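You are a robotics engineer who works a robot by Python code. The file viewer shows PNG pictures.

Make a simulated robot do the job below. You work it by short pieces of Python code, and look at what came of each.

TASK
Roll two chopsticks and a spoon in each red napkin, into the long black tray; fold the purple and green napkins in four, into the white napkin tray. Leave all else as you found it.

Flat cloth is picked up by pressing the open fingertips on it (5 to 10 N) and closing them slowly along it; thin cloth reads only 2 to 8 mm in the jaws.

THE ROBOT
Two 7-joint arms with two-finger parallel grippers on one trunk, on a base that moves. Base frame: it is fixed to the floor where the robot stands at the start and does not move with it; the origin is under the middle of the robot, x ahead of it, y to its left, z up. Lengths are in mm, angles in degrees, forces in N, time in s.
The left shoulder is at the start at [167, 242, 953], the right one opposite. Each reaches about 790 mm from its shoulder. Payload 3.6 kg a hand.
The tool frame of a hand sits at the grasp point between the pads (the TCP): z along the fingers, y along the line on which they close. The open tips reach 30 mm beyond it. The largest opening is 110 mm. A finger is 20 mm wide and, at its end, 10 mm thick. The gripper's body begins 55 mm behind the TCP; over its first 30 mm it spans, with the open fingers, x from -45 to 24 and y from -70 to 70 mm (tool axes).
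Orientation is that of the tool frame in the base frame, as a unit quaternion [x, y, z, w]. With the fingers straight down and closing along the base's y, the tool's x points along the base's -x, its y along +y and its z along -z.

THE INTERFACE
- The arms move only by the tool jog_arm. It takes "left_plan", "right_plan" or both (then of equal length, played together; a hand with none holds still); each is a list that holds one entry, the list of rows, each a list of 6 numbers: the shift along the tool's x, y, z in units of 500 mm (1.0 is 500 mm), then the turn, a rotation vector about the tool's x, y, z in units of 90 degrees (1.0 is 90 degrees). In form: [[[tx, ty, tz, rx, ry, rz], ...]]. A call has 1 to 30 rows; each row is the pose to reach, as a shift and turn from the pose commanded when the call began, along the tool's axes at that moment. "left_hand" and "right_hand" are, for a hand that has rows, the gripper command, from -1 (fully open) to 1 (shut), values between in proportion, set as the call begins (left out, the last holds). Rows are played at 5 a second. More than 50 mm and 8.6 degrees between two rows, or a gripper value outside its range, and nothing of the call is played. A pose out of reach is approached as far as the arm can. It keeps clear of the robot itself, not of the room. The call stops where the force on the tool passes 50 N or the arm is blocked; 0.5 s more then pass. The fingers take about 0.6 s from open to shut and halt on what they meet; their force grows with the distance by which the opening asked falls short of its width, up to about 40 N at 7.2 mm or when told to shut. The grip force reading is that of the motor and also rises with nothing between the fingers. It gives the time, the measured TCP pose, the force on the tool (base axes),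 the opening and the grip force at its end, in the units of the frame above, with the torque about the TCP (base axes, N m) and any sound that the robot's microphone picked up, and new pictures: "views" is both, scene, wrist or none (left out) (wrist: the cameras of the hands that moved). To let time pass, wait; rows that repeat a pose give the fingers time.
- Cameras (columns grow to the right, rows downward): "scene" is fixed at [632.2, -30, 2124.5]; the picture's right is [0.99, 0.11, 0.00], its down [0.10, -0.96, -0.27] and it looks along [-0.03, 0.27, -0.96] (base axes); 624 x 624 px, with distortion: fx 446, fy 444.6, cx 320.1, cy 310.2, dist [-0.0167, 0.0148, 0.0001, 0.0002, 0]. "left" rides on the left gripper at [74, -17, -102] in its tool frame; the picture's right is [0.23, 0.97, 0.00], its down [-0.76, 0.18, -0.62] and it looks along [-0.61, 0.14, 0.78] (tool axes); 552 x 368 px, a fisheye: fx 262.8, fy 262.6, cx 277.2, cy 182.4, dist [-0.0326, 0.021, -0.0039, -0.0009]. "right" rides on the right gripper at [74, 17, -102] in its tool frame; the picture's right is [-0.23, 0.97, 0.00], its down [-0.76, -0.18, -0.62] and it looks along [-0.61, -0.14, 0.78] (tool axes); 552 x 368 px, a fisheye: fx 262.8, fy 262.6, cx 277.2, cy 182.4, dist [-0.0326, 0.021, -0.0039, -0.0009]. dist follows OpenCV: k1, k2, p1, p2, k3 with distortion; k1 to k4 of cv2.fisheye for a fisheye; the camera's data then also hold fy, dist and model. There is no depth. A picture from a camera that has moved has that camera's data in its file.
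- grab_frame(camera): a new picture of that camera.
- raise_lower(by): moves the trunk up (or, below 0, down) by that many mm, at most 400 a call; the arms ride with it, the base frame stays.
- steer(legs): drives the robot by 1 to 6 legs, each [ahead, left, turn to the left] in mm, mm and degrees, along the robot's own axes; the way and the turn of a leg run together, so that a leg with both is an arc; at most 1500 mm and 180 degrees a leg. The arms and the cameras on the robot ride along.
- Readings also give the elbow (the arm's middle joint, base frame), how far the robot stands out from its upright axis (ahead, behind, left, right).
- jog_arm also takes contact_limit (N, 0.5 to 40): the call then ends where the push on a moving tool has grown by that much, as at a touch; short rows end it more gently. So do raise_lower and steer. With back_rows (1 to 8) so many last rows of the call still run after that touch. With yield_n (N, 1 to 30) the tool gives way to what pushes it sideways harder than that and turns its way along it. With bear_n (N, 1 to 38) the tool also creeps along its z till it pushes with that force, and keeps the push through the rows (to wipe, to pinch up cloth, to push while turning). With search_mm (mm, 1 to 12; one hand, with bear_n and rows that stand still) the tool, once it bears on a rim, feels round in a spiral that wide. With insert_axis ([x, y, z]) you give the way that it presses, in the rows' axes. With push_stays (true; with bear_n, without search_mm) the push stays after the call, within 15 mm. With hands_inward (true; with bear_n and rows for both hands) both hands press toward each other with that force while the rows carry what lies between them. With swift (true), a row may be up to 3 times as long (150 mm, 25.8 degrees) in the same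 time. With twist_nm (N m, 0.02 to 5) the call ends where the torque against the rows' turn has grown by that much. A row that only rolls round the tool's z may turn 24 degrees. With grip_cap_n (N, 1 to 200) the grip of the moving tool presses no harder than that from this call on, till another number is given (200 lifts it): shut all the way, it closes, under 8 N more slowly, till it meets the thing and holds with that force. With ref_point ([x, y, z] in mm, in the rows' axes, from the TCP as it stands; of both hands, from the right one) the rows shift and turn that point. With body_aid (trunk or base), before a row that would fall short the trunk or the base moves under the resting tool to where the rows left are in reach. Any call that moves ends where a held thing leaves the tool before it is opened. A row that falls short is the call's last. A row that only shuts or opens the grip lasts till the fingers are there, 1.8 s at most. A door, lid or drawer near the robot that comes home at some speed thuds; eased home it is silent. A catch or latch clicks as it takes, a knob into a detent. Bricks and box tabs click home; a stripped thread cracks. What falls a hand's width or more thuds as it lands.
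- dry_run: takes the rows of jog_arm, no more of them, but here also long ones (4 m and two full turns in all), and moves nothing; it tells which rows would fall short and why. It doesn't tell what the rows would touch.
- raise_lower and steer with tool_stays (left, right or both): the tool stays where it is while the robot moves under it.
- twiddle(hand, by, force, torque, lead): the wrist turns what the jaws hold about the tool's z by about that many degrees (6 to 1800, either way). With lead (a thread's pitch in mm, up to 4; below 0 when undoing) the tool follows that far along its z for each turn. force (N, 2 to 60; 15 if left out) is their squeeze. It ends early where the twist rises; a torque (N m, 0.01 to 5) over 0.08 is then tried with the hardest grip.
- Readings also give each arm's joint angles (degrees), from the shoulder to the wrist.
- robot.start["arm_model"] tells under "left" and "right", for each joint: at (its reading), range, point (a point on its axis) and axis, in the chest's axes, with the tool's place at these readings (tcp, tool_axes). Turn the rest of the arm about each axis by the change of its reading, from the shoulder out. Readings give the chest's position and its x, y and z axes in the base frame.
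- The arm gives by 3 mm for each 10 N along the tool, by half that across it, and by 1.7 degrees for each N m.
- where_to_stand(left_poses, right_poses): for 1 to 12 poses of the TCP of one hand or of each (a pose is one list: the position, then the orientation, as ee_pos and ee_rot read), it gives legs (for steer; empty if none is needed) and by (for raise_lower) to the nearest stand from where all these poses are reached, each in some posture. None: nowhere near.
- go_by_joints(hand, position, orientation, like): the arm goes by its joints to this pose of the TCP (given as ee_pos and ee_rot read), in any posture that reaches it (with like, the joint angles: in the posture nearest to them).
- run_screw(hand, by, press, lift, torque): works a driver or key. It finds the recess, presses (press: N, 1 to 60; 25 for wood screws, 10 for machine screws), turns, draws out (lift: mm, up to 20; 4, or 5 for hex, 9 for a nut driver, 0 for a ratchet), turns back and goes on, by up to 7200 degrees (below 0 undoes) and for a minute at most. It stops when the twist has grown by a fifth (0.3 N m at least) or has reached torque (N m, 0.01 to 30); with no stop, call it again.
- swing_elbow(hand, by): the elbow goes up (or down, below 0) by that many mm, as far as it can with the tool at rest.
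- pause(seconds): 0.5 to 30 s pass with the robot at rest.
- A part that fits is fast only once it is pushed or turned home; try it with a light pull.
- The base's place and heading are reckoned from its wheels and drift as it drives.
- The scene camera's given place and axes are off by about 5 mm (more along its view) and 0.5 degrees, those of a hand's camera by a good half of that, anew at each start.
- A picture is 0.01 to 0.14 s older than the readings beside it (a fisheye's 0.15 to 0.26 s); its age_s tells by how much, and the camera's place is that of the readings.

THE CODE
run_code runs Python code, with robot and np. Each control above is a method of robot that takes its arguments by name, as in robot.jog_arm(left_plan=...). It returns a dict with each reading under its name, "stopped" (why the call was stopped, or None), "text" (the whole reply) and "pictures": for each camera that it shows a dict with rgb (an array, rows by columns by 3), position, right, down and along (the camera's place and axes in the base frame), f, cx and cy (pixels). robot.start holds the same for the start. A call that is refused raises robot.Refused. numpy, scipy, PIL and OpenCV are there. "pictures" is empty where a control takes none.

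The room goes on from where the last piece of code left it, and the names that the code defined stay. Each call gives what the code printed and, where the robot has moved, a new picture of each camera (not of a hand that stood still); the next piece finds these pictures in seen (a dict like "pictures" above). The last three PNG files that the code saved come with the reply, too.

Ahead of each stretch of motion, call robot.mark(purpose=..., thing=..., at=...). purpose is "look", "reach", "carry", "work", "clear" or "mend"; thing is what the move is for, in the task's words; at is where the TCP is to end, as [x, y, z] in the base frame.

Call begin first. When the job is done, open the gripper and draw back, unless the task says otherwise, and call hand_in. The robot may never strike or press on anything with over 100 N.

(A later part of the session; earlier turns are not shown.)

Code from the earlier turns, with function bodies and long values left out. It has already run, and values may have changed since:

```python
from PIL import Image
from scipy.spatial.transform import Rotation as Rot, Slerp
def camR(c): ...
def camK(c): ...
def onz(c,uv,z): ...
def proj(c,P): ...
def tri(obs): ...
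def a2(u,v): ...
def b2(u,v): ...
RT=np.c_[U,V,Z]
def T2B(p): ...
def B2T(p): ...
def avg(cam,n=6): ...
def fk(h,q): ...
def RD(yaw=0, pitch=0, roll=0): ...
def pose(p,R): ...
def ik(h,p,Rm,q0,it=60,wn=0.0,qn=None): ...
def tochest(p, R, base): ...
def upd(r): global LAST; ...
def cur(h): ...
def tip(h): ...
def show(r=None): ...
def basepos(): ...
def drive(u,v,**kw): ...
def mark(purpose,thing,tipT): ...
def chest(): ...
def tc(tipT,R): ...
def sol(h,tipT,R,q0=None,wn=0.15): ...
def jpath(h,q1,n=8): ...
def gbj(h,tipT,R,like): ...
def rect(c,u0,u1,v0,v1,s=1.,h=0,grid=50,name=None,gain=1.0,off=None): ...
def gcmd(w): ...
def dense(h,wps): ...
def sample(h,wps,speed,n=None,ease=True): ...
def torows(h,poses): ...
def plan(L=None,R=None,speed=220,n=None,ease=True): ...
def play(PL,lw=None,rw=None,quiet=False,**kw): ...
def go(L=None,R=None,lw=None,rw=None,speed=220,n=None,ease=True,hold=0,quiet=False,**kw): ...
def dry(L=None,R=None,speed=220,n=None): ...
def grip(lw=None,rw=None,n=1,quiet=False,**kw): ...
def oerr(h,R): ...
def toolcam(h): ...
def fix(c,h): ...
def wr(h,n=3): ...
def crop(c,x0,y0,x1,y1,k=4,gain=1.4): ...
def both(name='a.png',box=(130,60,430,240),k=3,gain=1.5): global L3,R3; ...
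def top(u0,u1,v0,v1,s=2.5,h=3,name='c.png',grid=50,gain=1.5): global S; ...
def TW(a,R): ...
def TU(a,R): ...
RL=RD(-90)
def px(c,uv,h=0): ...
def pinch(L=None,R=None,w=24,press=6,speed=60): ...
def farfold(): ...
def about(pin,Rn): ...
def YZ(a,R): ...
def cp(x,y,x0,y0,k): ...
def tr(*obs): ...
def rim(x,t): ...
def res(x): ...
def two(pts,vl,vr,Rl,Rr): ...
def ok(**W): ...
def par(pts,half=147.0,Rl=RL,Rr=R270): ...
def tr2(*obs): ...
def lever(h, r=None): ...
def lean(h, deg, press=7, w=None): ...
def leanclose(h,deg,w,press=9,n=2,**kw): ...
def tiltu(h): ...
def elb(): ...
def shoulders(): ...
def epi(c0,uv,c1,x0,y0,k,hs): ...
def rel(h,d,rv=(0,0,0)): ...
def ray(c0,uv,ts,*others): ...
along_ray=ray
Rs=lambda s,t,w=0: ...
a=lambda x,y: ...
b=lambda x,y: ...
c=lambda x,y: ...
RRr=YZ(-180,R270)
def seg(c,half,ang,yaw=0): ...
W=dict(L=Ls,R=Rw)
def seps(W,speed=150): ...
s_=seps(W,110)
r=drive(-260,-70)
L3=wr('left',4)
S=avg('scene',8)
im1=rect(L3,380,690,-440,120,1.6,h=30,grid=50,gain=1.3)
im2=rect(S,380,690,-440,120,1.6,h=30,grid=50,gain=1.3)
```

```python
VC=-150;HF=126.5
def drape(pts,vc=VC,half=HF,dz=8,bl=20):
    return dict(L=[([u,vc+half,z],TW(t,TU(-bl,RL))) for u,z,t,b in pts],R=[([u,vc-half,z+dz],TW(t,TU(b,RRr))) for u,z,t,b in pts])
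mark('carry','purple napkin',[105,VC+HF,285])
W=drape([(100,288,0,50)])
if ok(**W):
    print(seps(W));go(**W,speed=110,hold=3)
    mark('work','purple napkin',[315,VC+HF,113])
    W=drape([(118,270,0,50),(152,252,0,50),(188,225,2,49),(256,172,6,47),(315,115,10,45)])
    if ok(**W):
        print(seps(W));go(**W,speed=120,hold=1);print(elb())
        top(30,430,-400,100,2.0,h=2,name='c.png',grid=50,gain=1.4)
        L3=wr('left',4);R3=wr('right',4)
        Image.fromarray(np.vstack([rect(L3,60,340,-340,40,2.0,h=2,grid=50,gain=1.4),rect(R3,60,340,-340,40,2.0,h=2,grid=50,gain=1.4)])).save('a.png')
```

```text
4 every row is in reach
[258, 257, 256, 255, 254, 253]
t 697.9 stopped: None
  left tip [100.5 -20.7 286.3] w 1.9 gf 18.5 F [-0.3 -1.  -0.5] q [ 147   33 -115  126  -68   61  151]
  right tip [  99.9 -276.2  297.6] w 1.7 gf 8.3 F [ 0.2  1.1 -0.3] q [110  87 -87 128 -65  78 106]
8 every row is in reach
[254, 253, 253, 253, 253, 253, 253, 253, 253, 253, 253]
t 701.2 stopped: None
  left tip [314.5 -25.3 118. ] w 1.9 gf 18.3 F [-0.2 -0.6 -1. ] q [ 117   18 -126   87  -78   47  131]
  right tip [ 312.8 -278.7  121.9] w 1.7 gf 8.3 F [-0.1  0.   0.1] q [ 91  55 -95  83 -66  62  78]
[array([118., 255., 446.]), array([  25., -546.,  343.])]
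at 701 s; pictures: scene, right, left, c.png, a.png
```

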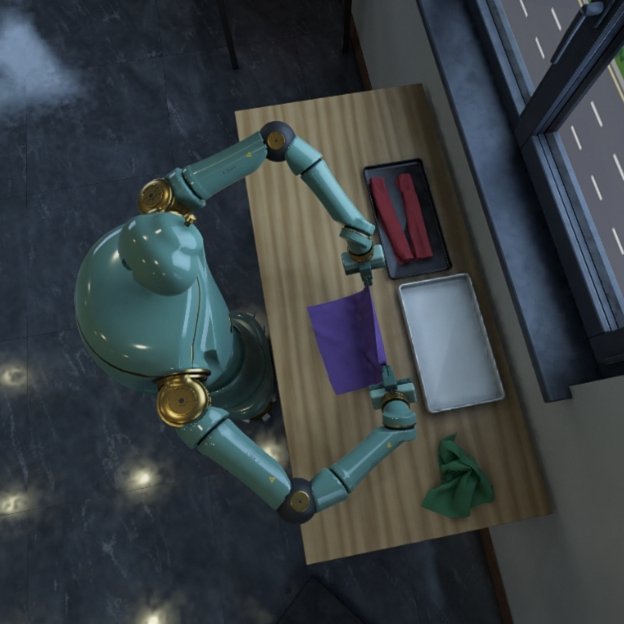

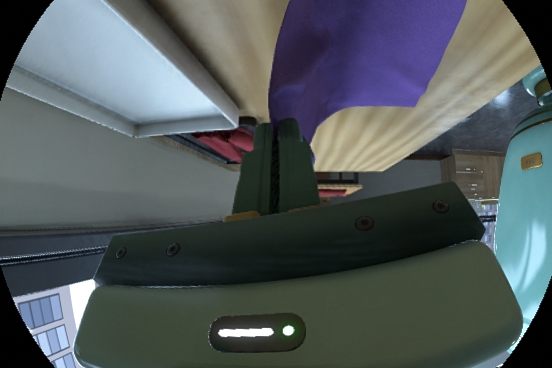

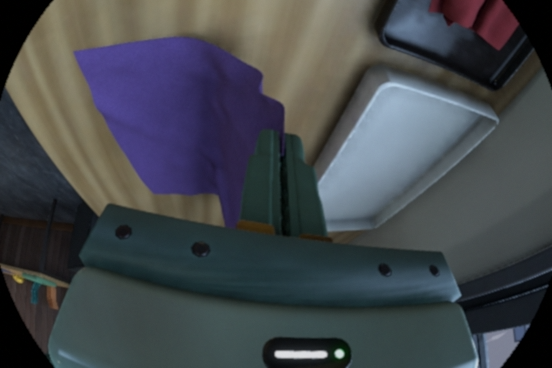

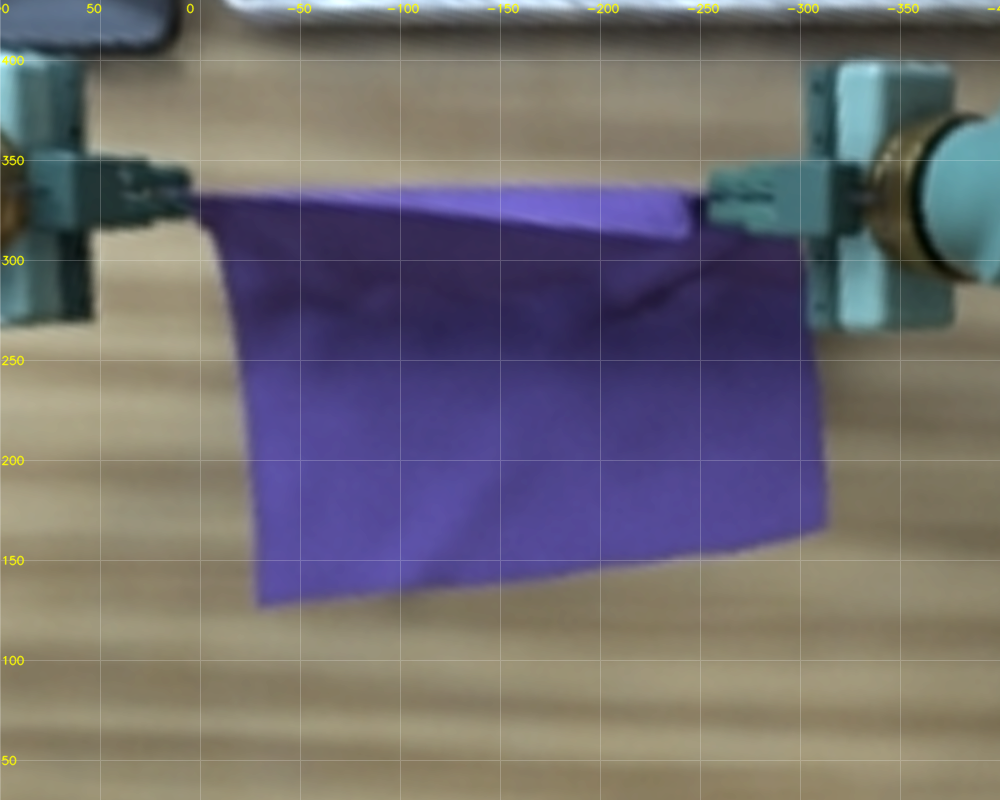

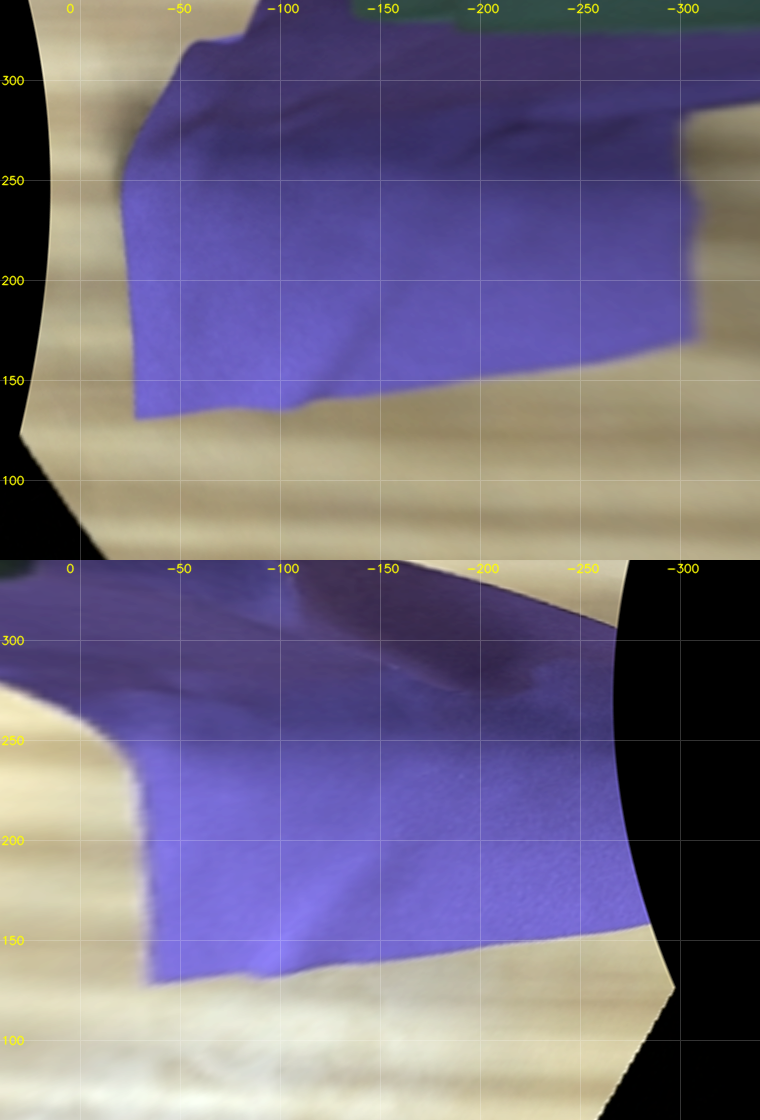

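```python
HL=np.array([130,-29.]);HR=np.array([169,-312.]);an=7.0
A_=np.array([np.cos(np.radians(an)),np.sin(np.radians(an))]);B_=np.array([-A_[1],A_[0]])
def pl(a,z,b=-13): return [*(HL+a*A_+b*B_),z]
def pr(a,z,b=21): return [*(HR+a*A_+b*B_),z]
RRend=YZ(an+18,TU(38,YZ(90,RRr)))
RR0=cur('right')[1]
from scipy.spatial.transform import Slerp
sl=Slerp([0,1],Rot.concatenate([RR0,RRend]))
Ls=[(pl(150,118),YZ(3,TW(16,TU(-16,RL)))),(pl(110,104),YZ(6,TW(26,TU(-10,RL)))),(pl(70,71),YZ(an,TW(34,TU(-6,RL)))),(pl(42,40),YZ(an,TW(38,TU(-4,RL))))]
Rw=[(pr(130,119),sl(0.25)),(pr(98,103),sl(0.55)),(pr(60,70),sl(0.82)),(pr(32,39),RRend)]
W=dict(L=Ls,R=Rw);mark('work','purple napkin',Ls[-1][0])
s_=seps(W,90);print(s_)
if ok(**W) and max(s_)<258:
    go(**W,speed=90,hold=1);print(elb())
    top(30,430,-400,100,2.0,h=2,name='c.png',grid=50,gain=1.4)
    both('a.png',box=(100,0,450,240),k=2,gain=1.5)
```

```text
[253, 253, 253, 252, 252, 252, 252, 252, 252, 252, 252, 252, 252, 252, 252]
15 left hand would fall short: row 11, 12, 13, 14, 15 (row 11: joint 5, 7 at its end (1 is at the shoulder); short by 13.0 mm and 2.0 degrees; another posture of the arm reaches the last pose; with body_aid the robot looks for a place from which the rows are in reach)
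at 701 s; pictures: scene
```

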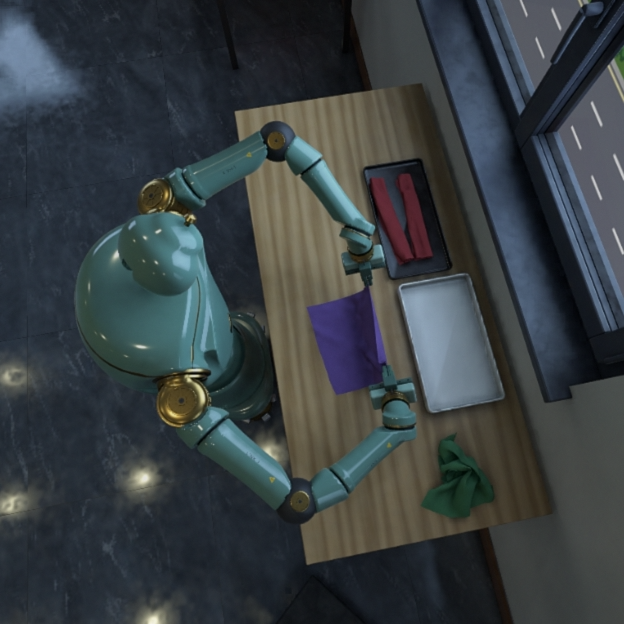

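```python
def Lpath(tw,tu,yz,full=True):
    P=[pl(150,118),pl(110,104),pl(70,71),pl(42,40)]+([pl(24,12)] if full else [])
    f=[0.25,0.55,0.82,1,1]
    return [(p,YZ(yz*k,TW(10+(tw-10)*k,TU(-20+(tu+20)*k,RL)))) for p,k in zip(P,f)]
for tw,tu,yz in [(30,-5,7),(22,-5,7),(30,10,7),(35,15,7),(30,-20,7),(35,0,25),(35,0,-15),(15,-5,7)]:
    print(tw,tu,yz,end=' ');r=robot.dry_run(left_plan=[torows('left',plan(Lpath(tw,tu,yz),None,90)[0]['left'])]);print(r['text'][:150])
```

```text
30 -5 7 left hand would fall short: row 9, 10, 11, 12, 13 (row 9: joint 5, 7 at its end (1 is at the shoulder); short by 5.0 mm and 1.0 degrees; another postu
22 -5 7 left hand would fall short: row 12, 13 (row 12: joint 5, 7 at its end (1 is at the shoulder); short by 10.0 mm and 0.0 degrees; another posture of the
30 10 7 left hand would fall short: row 12, 13, 14 (row 12: joint 5, 7 at its end (1 is at the shoulder); short by 16.0 mm and 1.0 degrees; another posture of
35 15 7 left hand would fall short: row 11, 12, 13, 14 (row 11: joint 5, 7 at its end (1 is at the shoulder); short by 16.0 mm and 3.0 degrees; another postur
30 -20 7 left hand would fall short: row 9, 10, 11, 12, 13 (row 9: joint 5, 7 at its end (1 is at the shoulder); short by 11.0 mm and 1.0 degrees; another post
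35 0 25 left hand would fall short: row 8, 9, 10, 11, 12, 13, 14 (row 8: joint 5, 7 at its end (1 is at the shoulder); short by 10.0 mm and 2.0 degrees; anoth
35 0 -15 left hand would fall short: row 11, 12, 13, 14 (row 11: joint 5, 7 at its end (1 is at the shoulder); short by 18.0 mm and 3.0 degrees; another postur
15 -5 7 every row is in reach
at 701 s; pictures: scene
```

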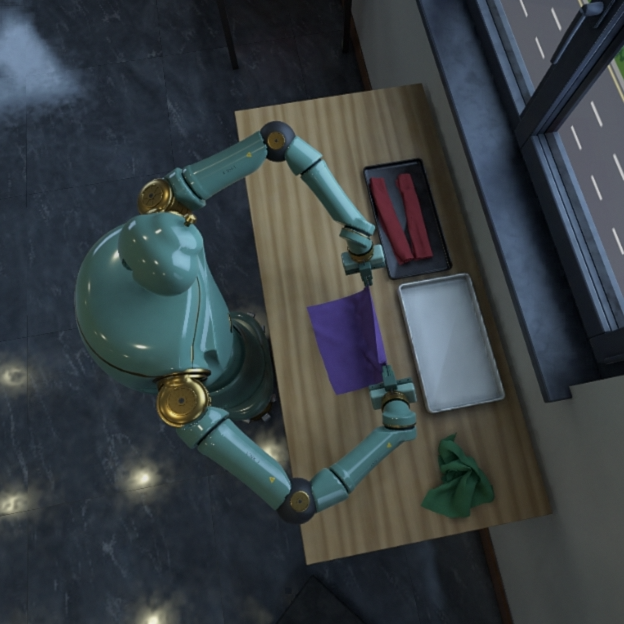

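```python
Ls=Lpath(15,-5,7,full=False)
W=dict(L=Ls,R=Rw)
s_=seps(W,90);print(s_)
if ok(**W) and max(s_)<258:
    go(**W,speed=90,hold=1);print(elb())
    top(30,430,-400,100,2.0,h=2,name='c.png',grid=50,gain=1.4)
    both('a.png',box=(100,0,450,240),k=2,gain=1.5)
```

```text
[253, 253, 253, 252, 252, 252, 252, 252, 252, 252, 252, 252, 252, 252, 252]
15 every row is in reach
t 704.8 stopped: None
  left tip [172.9 -37.9  37.9] w 1.9 gf 18.8 F [-0.5 -0.9 -0.4] q [  93   19 -107  114 -147   89  172]
  right tip [ 200.7 -287.    40. ] w 1.7 gf 8.1 F [-0.3  0.2 -0.3] q [ 85  55 -97  88 -81  80 -26]
[array([122., 253., 330.]), array([  23., -543.,  318.])]
at 705 s; pictures: scene, right, left, c.png, a.png
```

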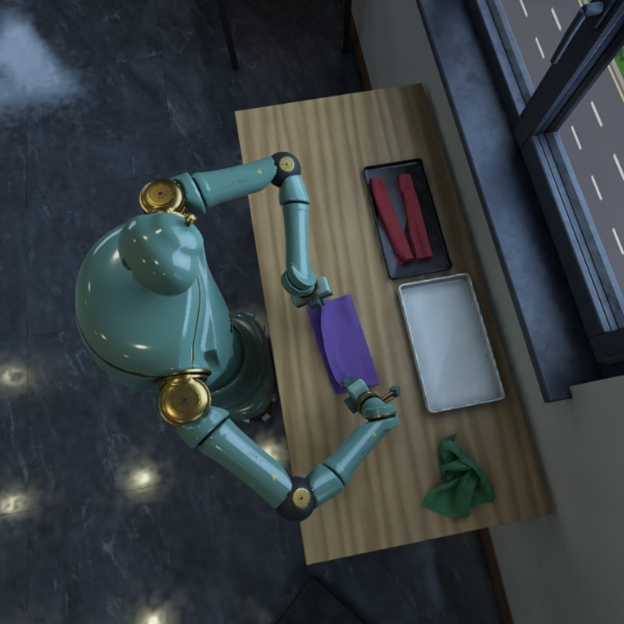

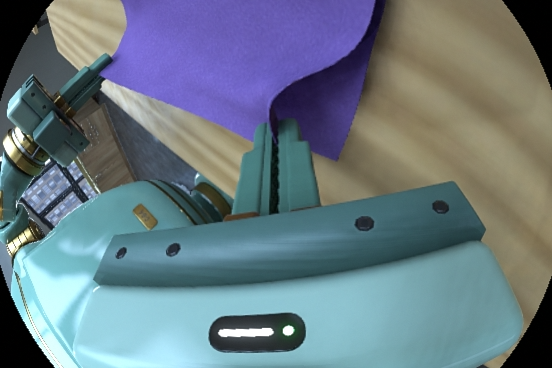

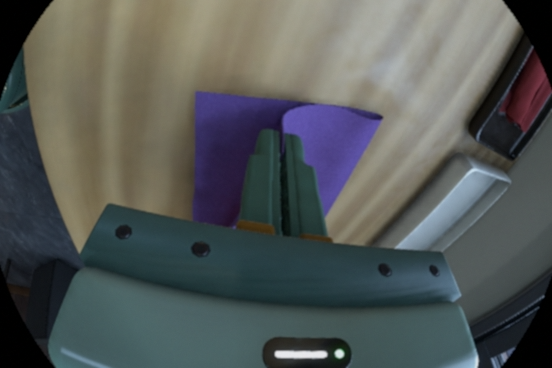

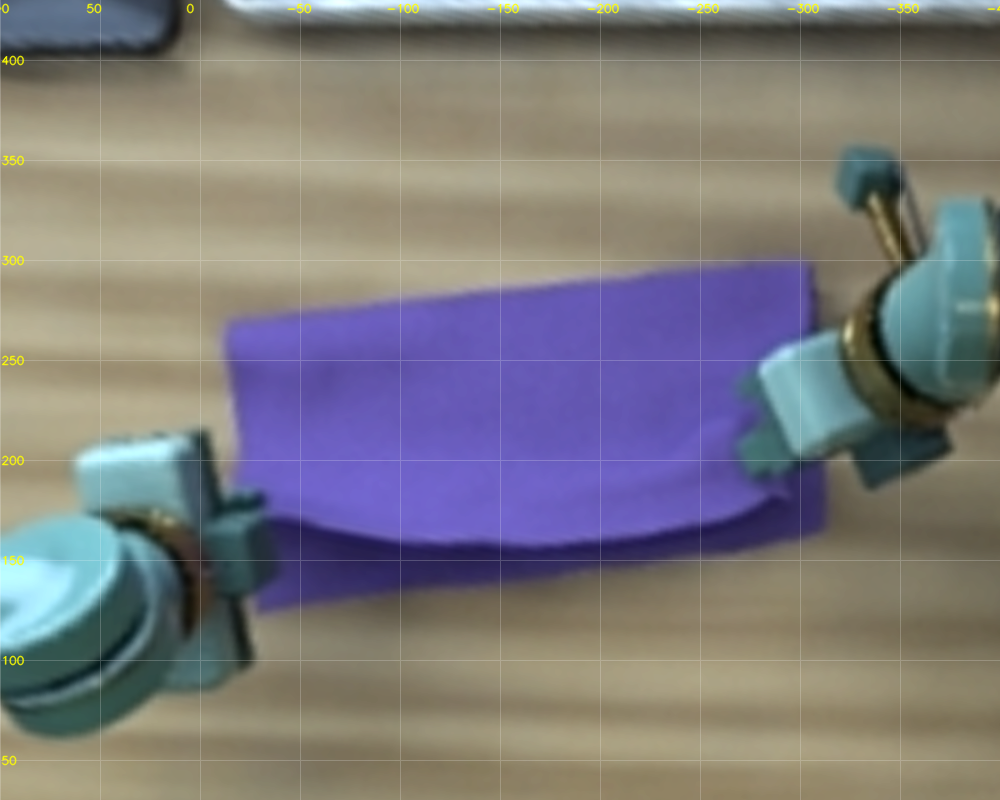

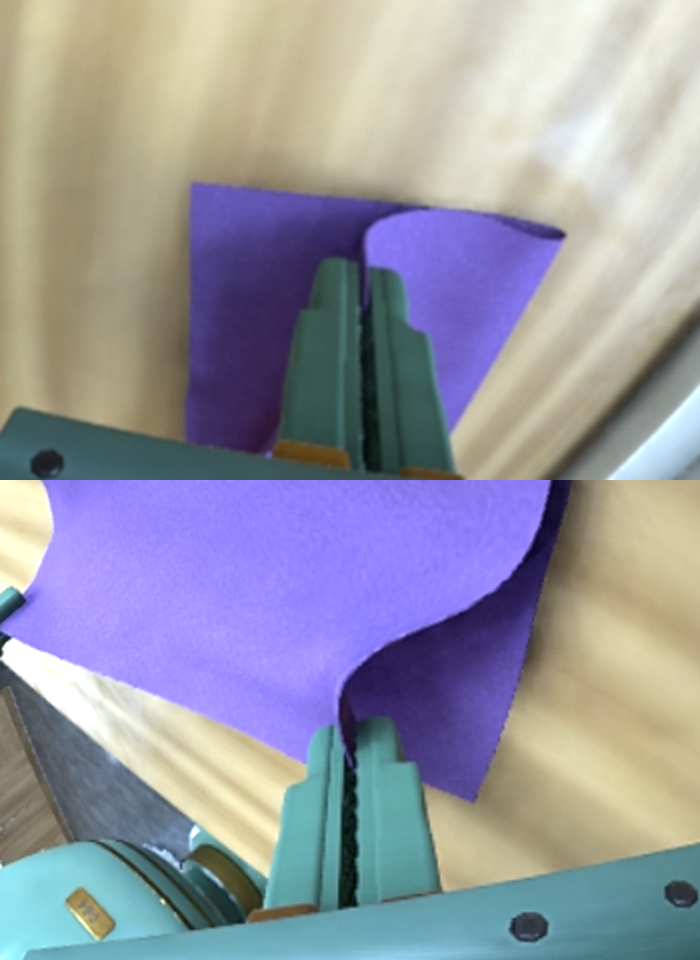

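```python
HL=px(L3,cp(192,183,100,0,2),1.5)[:2];HR=px(R3,cp(476,801-480,100,0,2),1.5)[:2]
FL=px(L3,cp(565,235,100,0,2),4)[:2]
print(HL,HR,FL,np.linalg.norm(HL-HR),np.degrees(np.arctan2(HR[0]-HL[0],HL[1]-HR[1])))
Ls=[(pl(36,24,-13),YZ(7,TW(14,TU(-5,RL)))),(pl(28,8,-13),YZ(7,TW(14,TU(-5,RL))))]
Rw=[(pr(26,25,20),RRend),(pr(20,12,19),RRend)]
W=dict(L=Ls,R=Rw);mark('work','purple napkin',Ls[-1][0])
s_=seps(W,60);print(s_,Ls[-1][0],Rw[-1][0])
if ok(**W) and max(s_)<258:
    go(**W,speed=60,hold=1)
    top(60,360,-380,60,2.4,h=2,name='c.png',grid=50,gain=1.4)
    both('a.png',box=(140,20,440,220),k=3,gain=1.5)
```

```text
[126.7 -29. ] [ 168.4 -316.3] [270.8 -14.5] 290.3631729200953 8.260314653901895
[253, 257, 258, 258] [np.float64(156.03468671085173), np.float64(-38.47029669820722), 8] [np.float64(185.91120243196372), np.float64(-295.03458597512594), 12]
2 every row is in reach
at 705 s; pictures: scene
```

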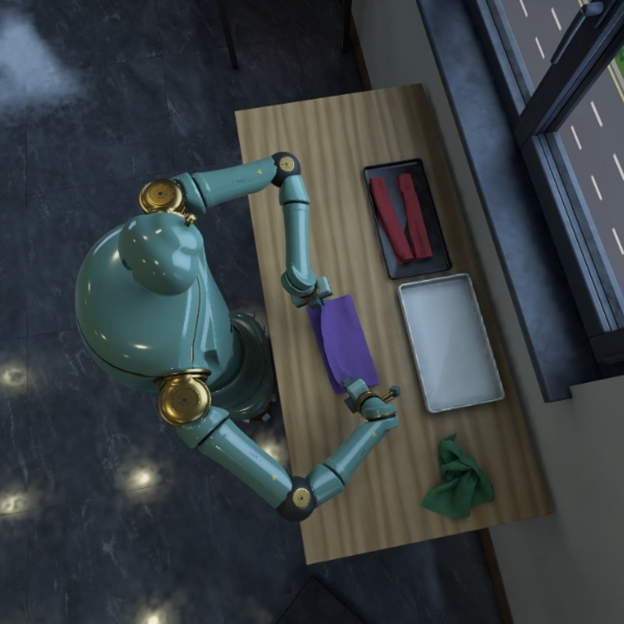

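```python
Ls=[(pl(36,24,-14),YZ(7,TW(14,TU(-5,RL)))),(pl(28,8,-14),YZ(7,TW(14,TU(-5,RL))))]
Rw=[(pr(26,25,21),RRend),(pr(20,12,21),RRend)]
W=dict(L=Ls,R=Rw)
s_=seps(W,60);print(s_)
if ok(**W) and max(s_)<258:
    go(**W,speed=60,hold=1)
    top(60,360,-380,60,2.4,h=2,name='c.png',grid=50,gain=1.4)
    both('a.png',box=(140,20,440,220),k=3,gain=1.5)
```

```text
[253, 255, 256, 255]
2 every row is in reach
t 706.2 stopped: None
  left tip [157.4 -38.6   8.7] w 1.9 gf 19.0 F [1.4 0.3 4. ] q [  87   18 -107  114 -152   90  173]
  right tip [ 186.6 -291.6   12.3] w 1.7 gf 8.2 F [-0.4 -0.6  0. ] q [ 81  56 -98  88 -80  76 -28]
at 706 s; pictures: scene, right, left, c.png, a.png
```

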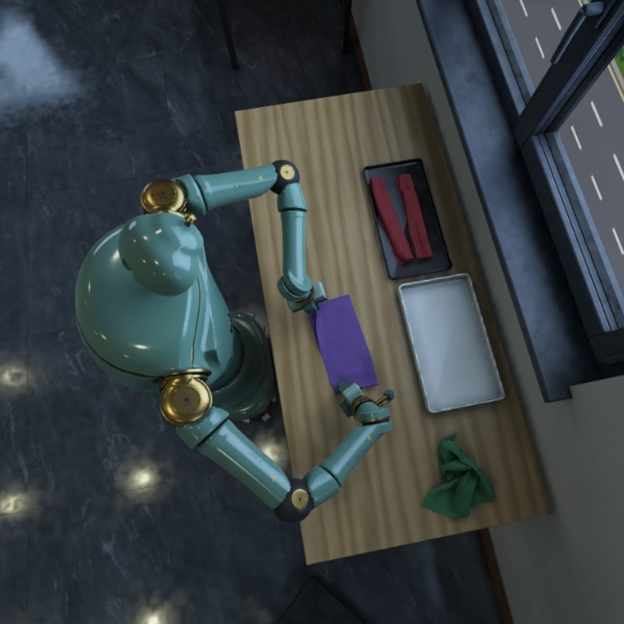

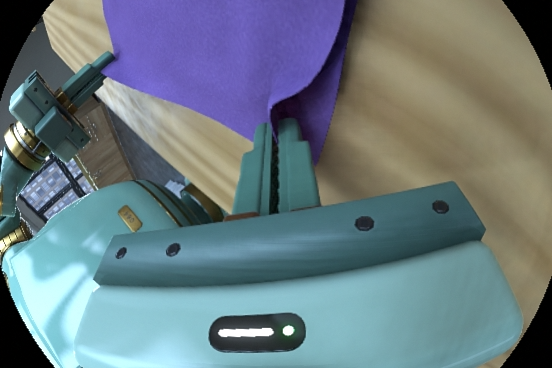

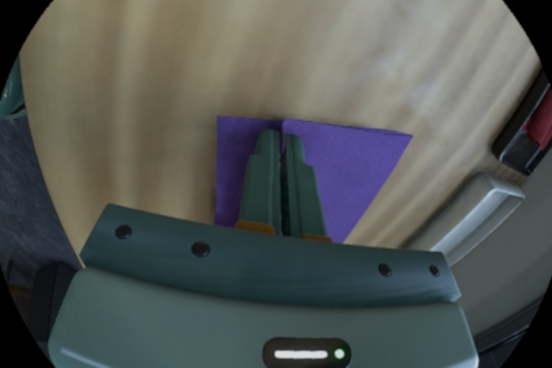

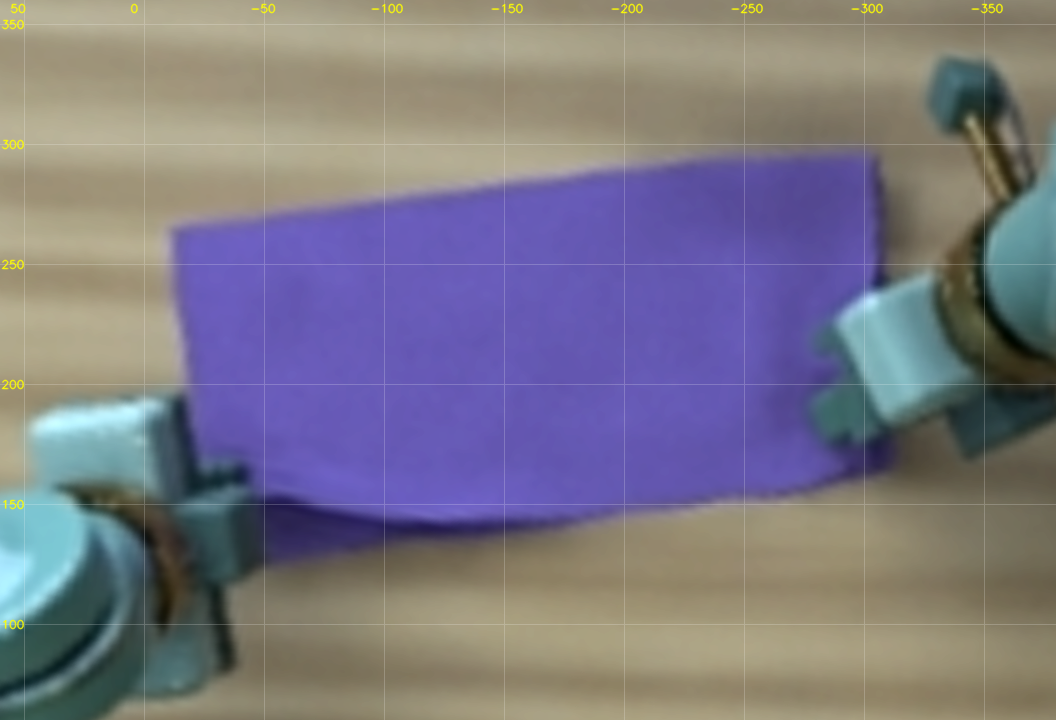

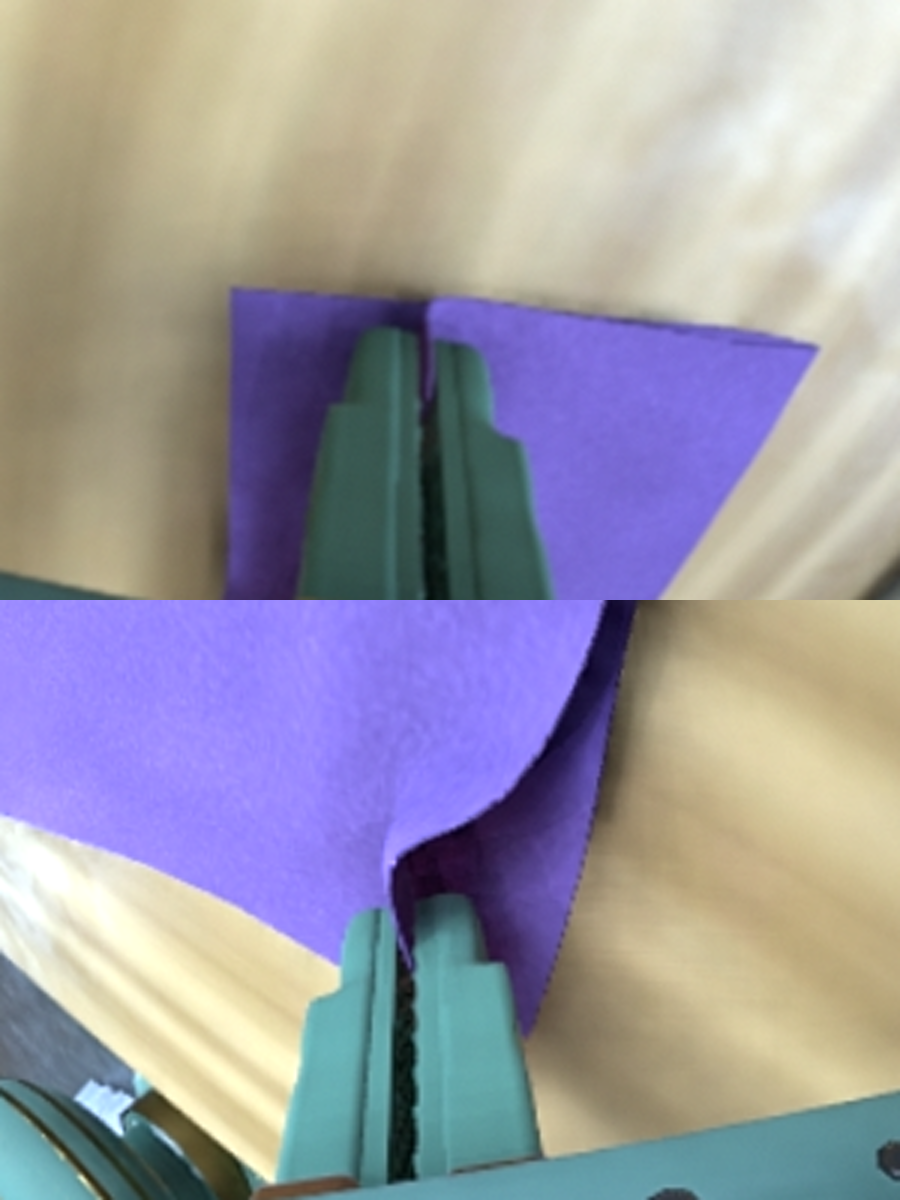

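```python
mark('clear','purple napkin',[135,-42,45])
pL,_=rel('left',[0,0,0]);
W=dict(L=[(pL+[-2,0,4],cur('left')[1]),(pL+[-10,-1,14],YZ(7,TW(12,TU(-5,RL)))),(pL+[-22,-3,38],YZ(12,TW(8,TU(-5,RL))))],R=[rel('right',[0,0,-5]),rel('right',[0,0,-18]),rel('right',[0,0,-45])])
if ok(**W):
    PL,N=plan(W['L'],W['R'],40)
    PL={h:[PL[h][0]]+PL[h] for h in PL}
    play(PL,lw=16,rw=16)
    top(60,360,-380,60,2.4,h=2,name='c.png',grid=50,gain=1.4)
    both('a.png',box=(140,20,440,220),k=3,gain=1.5)
```

```text
3 every row is in reach
t 708.3 stopped: None
  left tip [135.6 -41.6  46.8] w 15.7 gf 0.0 F [ 0.4 -0.7  0.6] q [  88   20 -100  117 -145   97  173]
  right tip [ 197.6 -317.5   49.5] w 16.0 gf 0.0 F [-0.4  0.1 -0.2] q [ 85  58 -97  87 -81  84 -32]
at 708 s; pictures: scene, right, left, c.png, a.png
```

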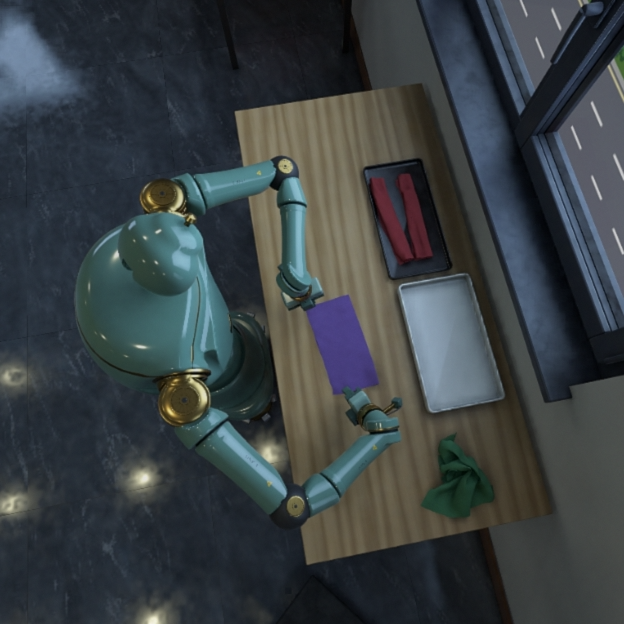

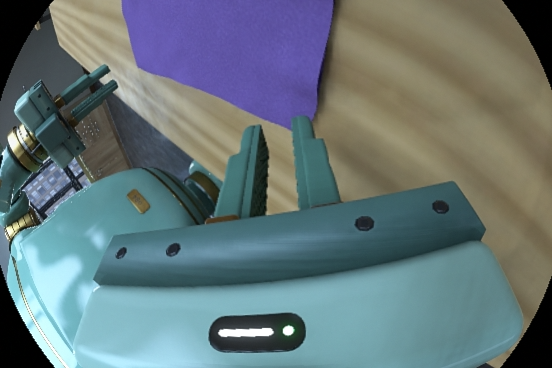

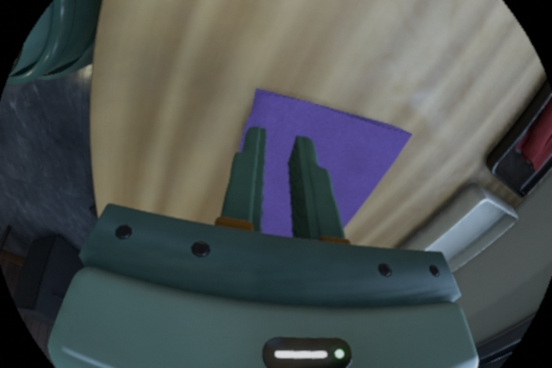

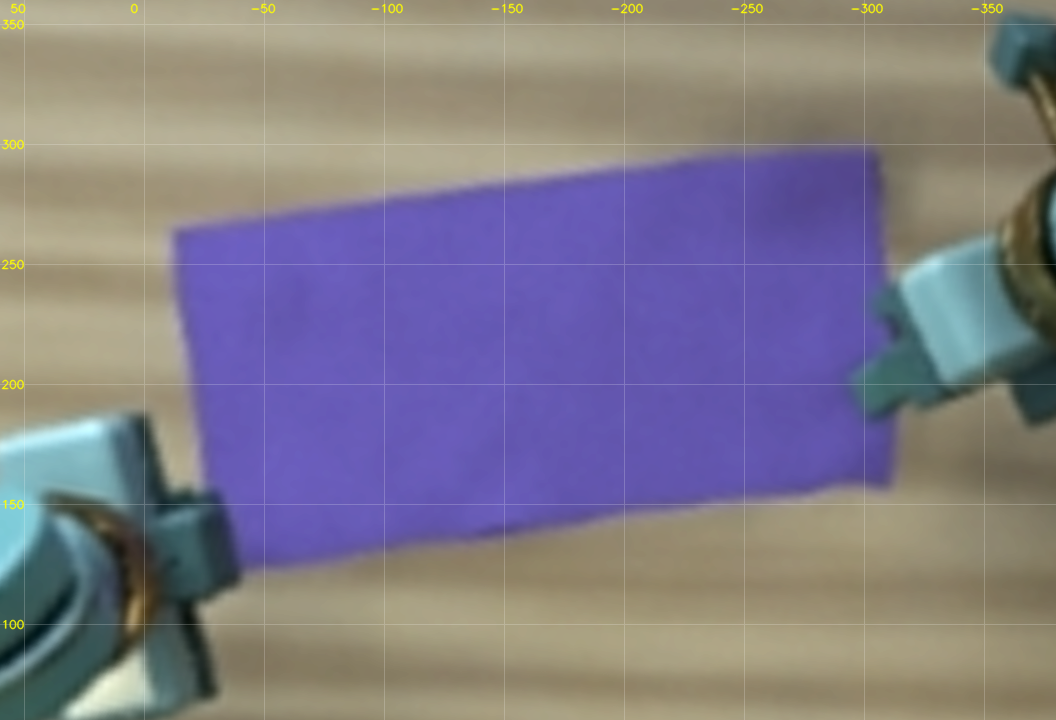

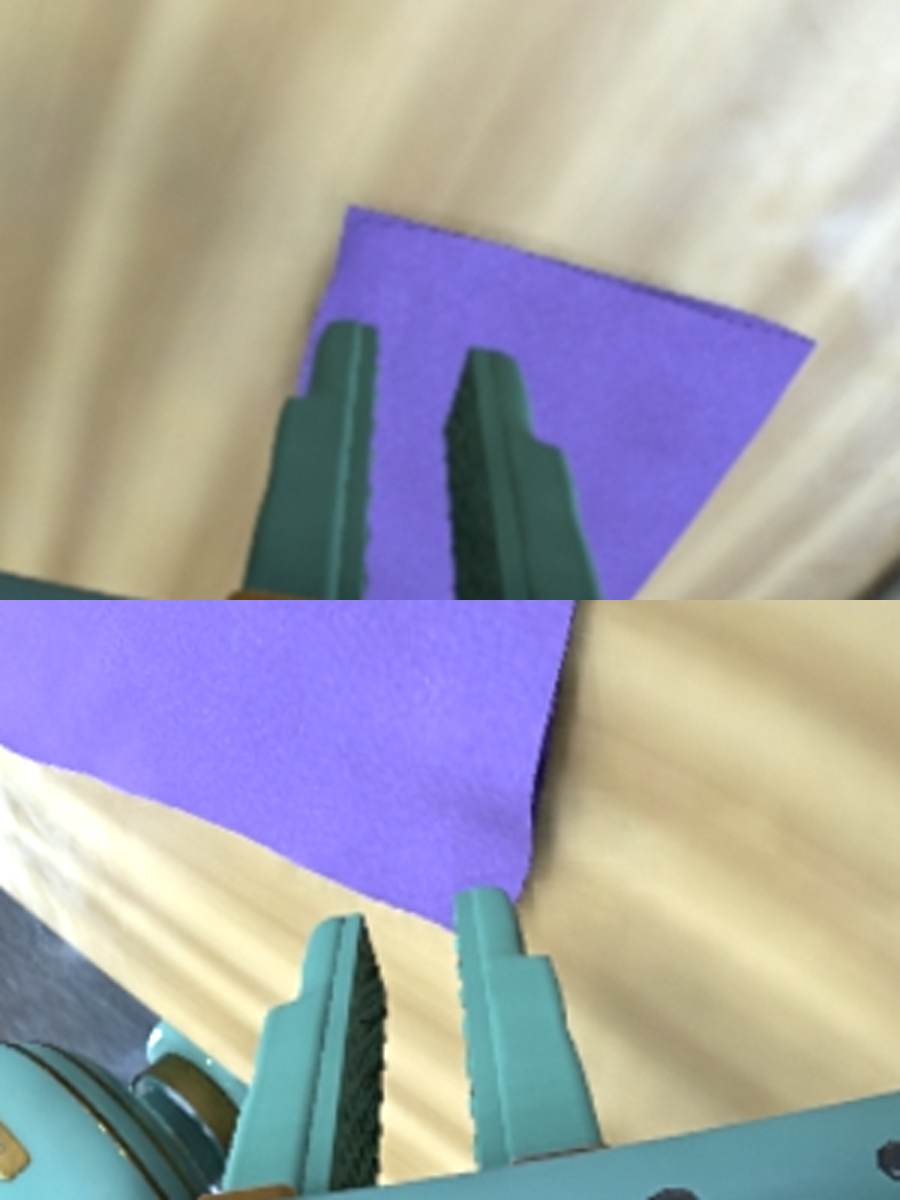

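```python
an=6.5
RLn=YZ(an,TW(10,YZ(90,RL)));RRf=YZ(an,TW(-16,YZ(90,RRr)))
PN=np.array([163,-169.]);PF=np.array([265,-160.])
mark('reach','purple napkin',[*PN,22])
W=dict(L=[([145,-100,55],YZ(50,TW(6,RL))),([*PN,22],RLn)],R=[([235,-245,60],YZ(an+8,TW(-8,TU(18,YZ(90,RRr))))),([*PF,24],RRf)])
print(seps(W))
if ok(**W):
    go(**W,lw=28,rw=28,speed=130,hold=1);print(elb())
    both('a.png',box=(60,0,500,240),k=2,gain=1.5)
    Image.fromarray(np.vstack([rect(L3,100,330,-340,10,2.4,h=3,grid=50,gain=1.4),rect(R3,100,330,-340,10,2.4,h=3,grid=50,gain=1.4)])).save('b.png')
```

```text
[271, 248, 225, 203, 181, 161, 142, 126, 113, 105, 102, 102]
12 left hand would fall short: row 4, 5, 6, 7, 8, 9, 10, 11, 12 (row 4: joint 5, 7 at its end (1 is at the shoulder); short by 6.0 mm and 4.0 degrees; another posture of the arm reaches the last pose; with body_aid the robot looks for a place from which the rows are in reach)
at 708 s; pictures: scene
```

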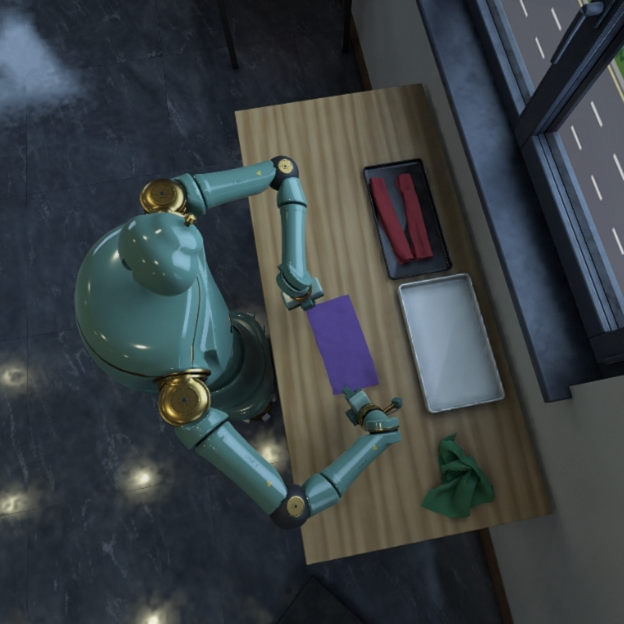

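```python
def Wp(tn,tf,z=22):
    global RLn,RRf
    RLn=YZ(an,TW(tn,YZ(-90,RL)));RRf=YZ(an,TW(-tf,YZ(90,RRr)))
    return dict(L=[([140,-100,55],YZ(-40,TW(12,RL))),([*PN,z],RLn)],R=[([240,-245,60],YZ(an+8,TW(-tf/2,TU(18,YZ(90,RRr))))),([*PF,z+2],RRf)])
for tn,tf in [(10,10),(15,16),(22,16),(28,16)]:
    print(tn,tf,end=' ');dry(**Wp(tn,tf))
```

```text
10 10 14 every row is in reach
15 16 14 every row is in reach
22 16 14 every row is in reach
28 16 14 every row is in reach
at 708 s; pictures: scene
```

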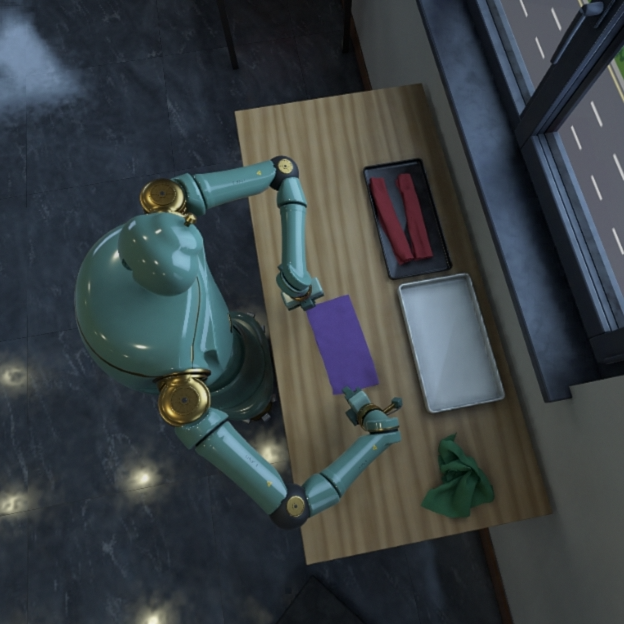

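```python
def handpts(h):
    sy=-17 if h=='left' else 17
    P=[]
    for x in(-45,24):
        for y in(-70,-35,0,35,70):
            for z in(-85,-115): P.append([x if abs(y)<30 or x>0 else -25,y,z])
    for z in range(-130,-280,-25):
        for t in range(0,360,45): P.append([48*np.cos(np.radians(t)),48*np.sin(np.radians(t)),z])
    for x in(65,105):
        for y in(sy-18,sy+18):
            for z in(-122,-165): P.append([x,y,z])
    return np.array(P,float)
HP={h:handpts(h) for h in('left','right')}
def gaps(W,speed=130):
    PL,N=plan(W['L'],W['R'],speed);out=[]
    for (p,R),(q,Q) in zip(PL['left'],PL['right']):
        a=p+R.apply(HP['left'])@RT;b=q+Q.apply(HP['right'])@RT
        out.append(int(np.linalg.norm(a[:,None]-b[None],axis=2).min()))
    return out
W=Wp(15,16);g=gaps(W);print(g)
if min(g)>25 and ok(**W):
    go(**W,lw=28,rw=28,speed=130,hold=1);print(elb())
    both('a.png',box=(60,0,500,240),k=2,gain=1.5)
    Image.fromarray(np.vstack([rect(L3,100,330,-340,10,2.4,h=3,grid=50,gain=1.4),rect(R3,100,330,-340,10,2.4,h=3,grid=50,gain=1.4)])).save('b.png')
```

```text
[233, 213, 183, 156, 127, 99, 79, 66, 48, 58, 53, 37, 31, 22]
at 708 s; pictures: none, as the robot has not moved
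```

```python
W=Wp(20,17);g=gaps(W);print(g)
if min(g)>25 and ok(**W):
    go(**W,lw=28,rw=28,speed=130,hold=1);print(elb())
    both('a.png',box=(60,0,500,240),k=2,gain=1.5)
    Image.fromarray(np.vstack([rect(L3,100,330,-340,10,2.4,h=3,grid=50,gain=1.4),rect(R3,100,330,-340,10,2.4,h=3,grid=50,gain=1.4)])).save('b.png')
```

```text
[233, 212, 182, 155, 126, 98, 79, 65, 51, 64, 58, 49, 42, 38]
14 every row is in reach
t 711.5 stopped: None
  left tip [ 163.8 -168.4   21.6] w 27.8 gf 0.0 F [ 0.7  0.3 -0.1] q [ 100  -14 -118   90 -133   83   94]
  right tip [ 263.8 -158.8   24. ] w 27.9 gf 0.0 F [-0.2 -0.6 -0.5] q [  94   12 -110   62 -103   98   11]
[array([120.,  76., 366.]), array([ 134., -340.,  335.])]
at 711 s; pictures: scene, right, left, a.png, b.png
```

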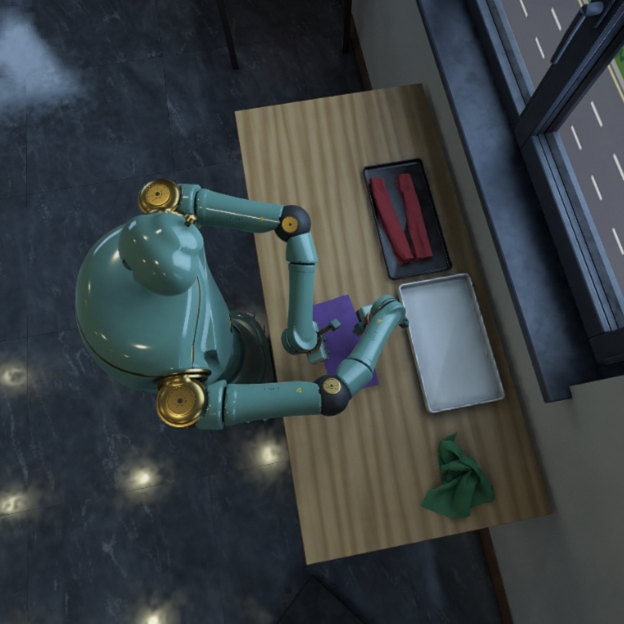

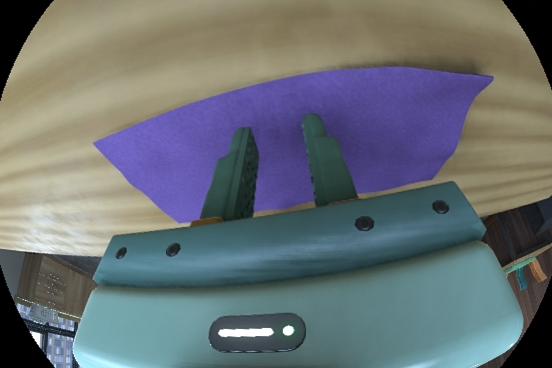

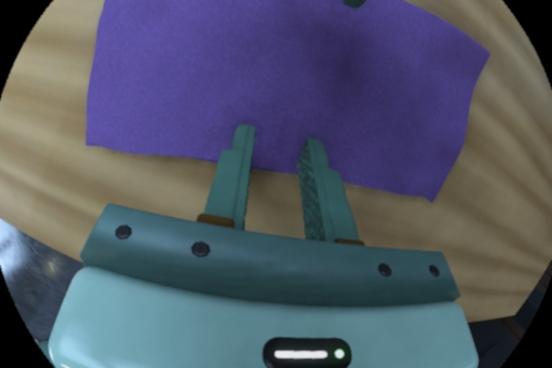

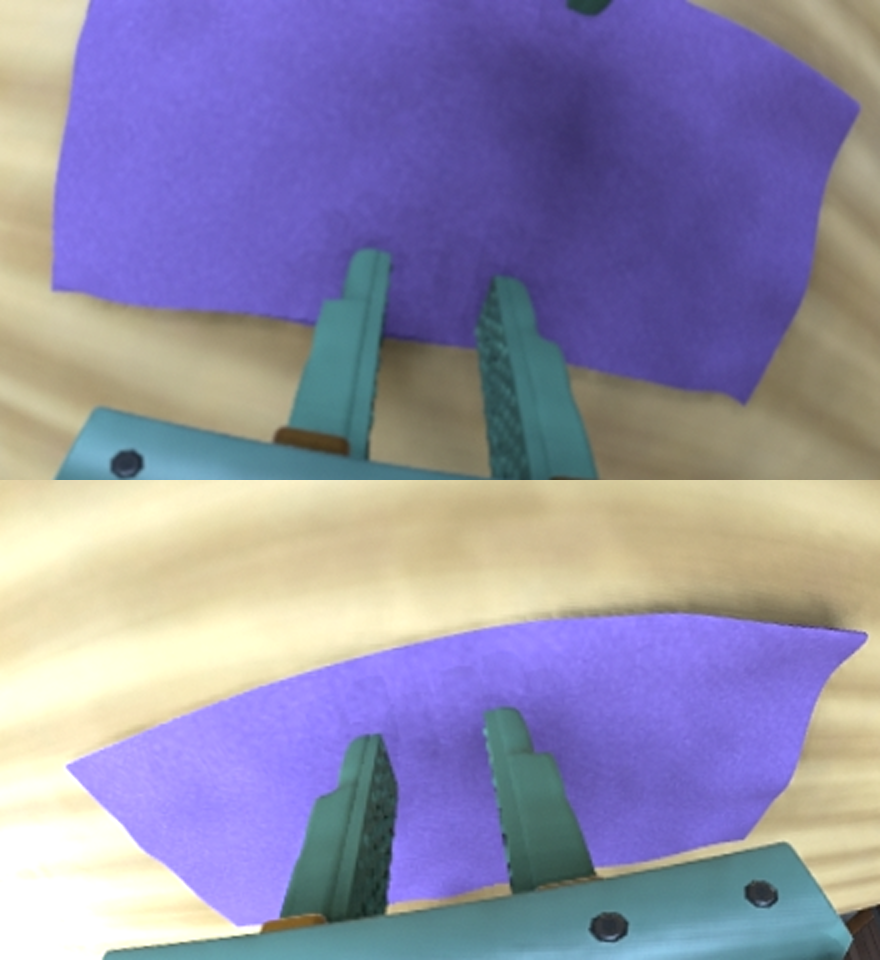

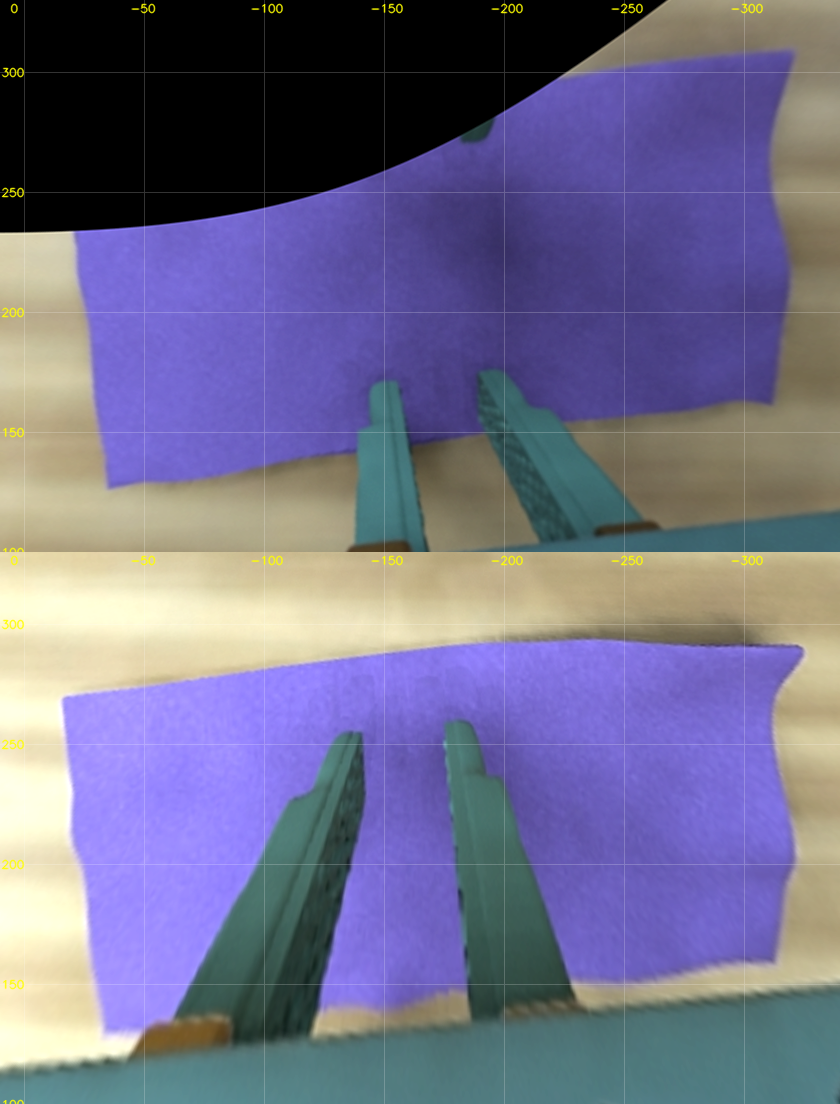

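```python
PN=np.array([168,-170.5]);PF=np.array([264,-160.])
mark('reach','purple napkin',[*PN,6])
go(L=[([*PN,10],RLn)],R=[([*PF,10],RRf)],lw=31,rw=31,speed=60,hold=1,quiet=True)
grip(lw=31,rw=31,n=3,bear_n=8);print(lever('left'),lever('right'))
both('a.png',box=(180,70,380,200),k=4,gain=1.5)
```

```text
t 713.2 stopped: None
  left tip [ 168.8 -171.4    4.5] w 30.8 gf 0.1 F [-0.4 -1.1  8.4] q [  98  -15 -120   87 -134   81   95]
  right tip [ 263.4 -161.     5.4] w 30.9 gf 0.0 F [1.2 0.4 9.3] q [  92   11 -110   61 -103   96   11]
(-11.8, 8.1) (-2.2, 9.2)
at 713 s; pictures: scene, right, left, a.png
```

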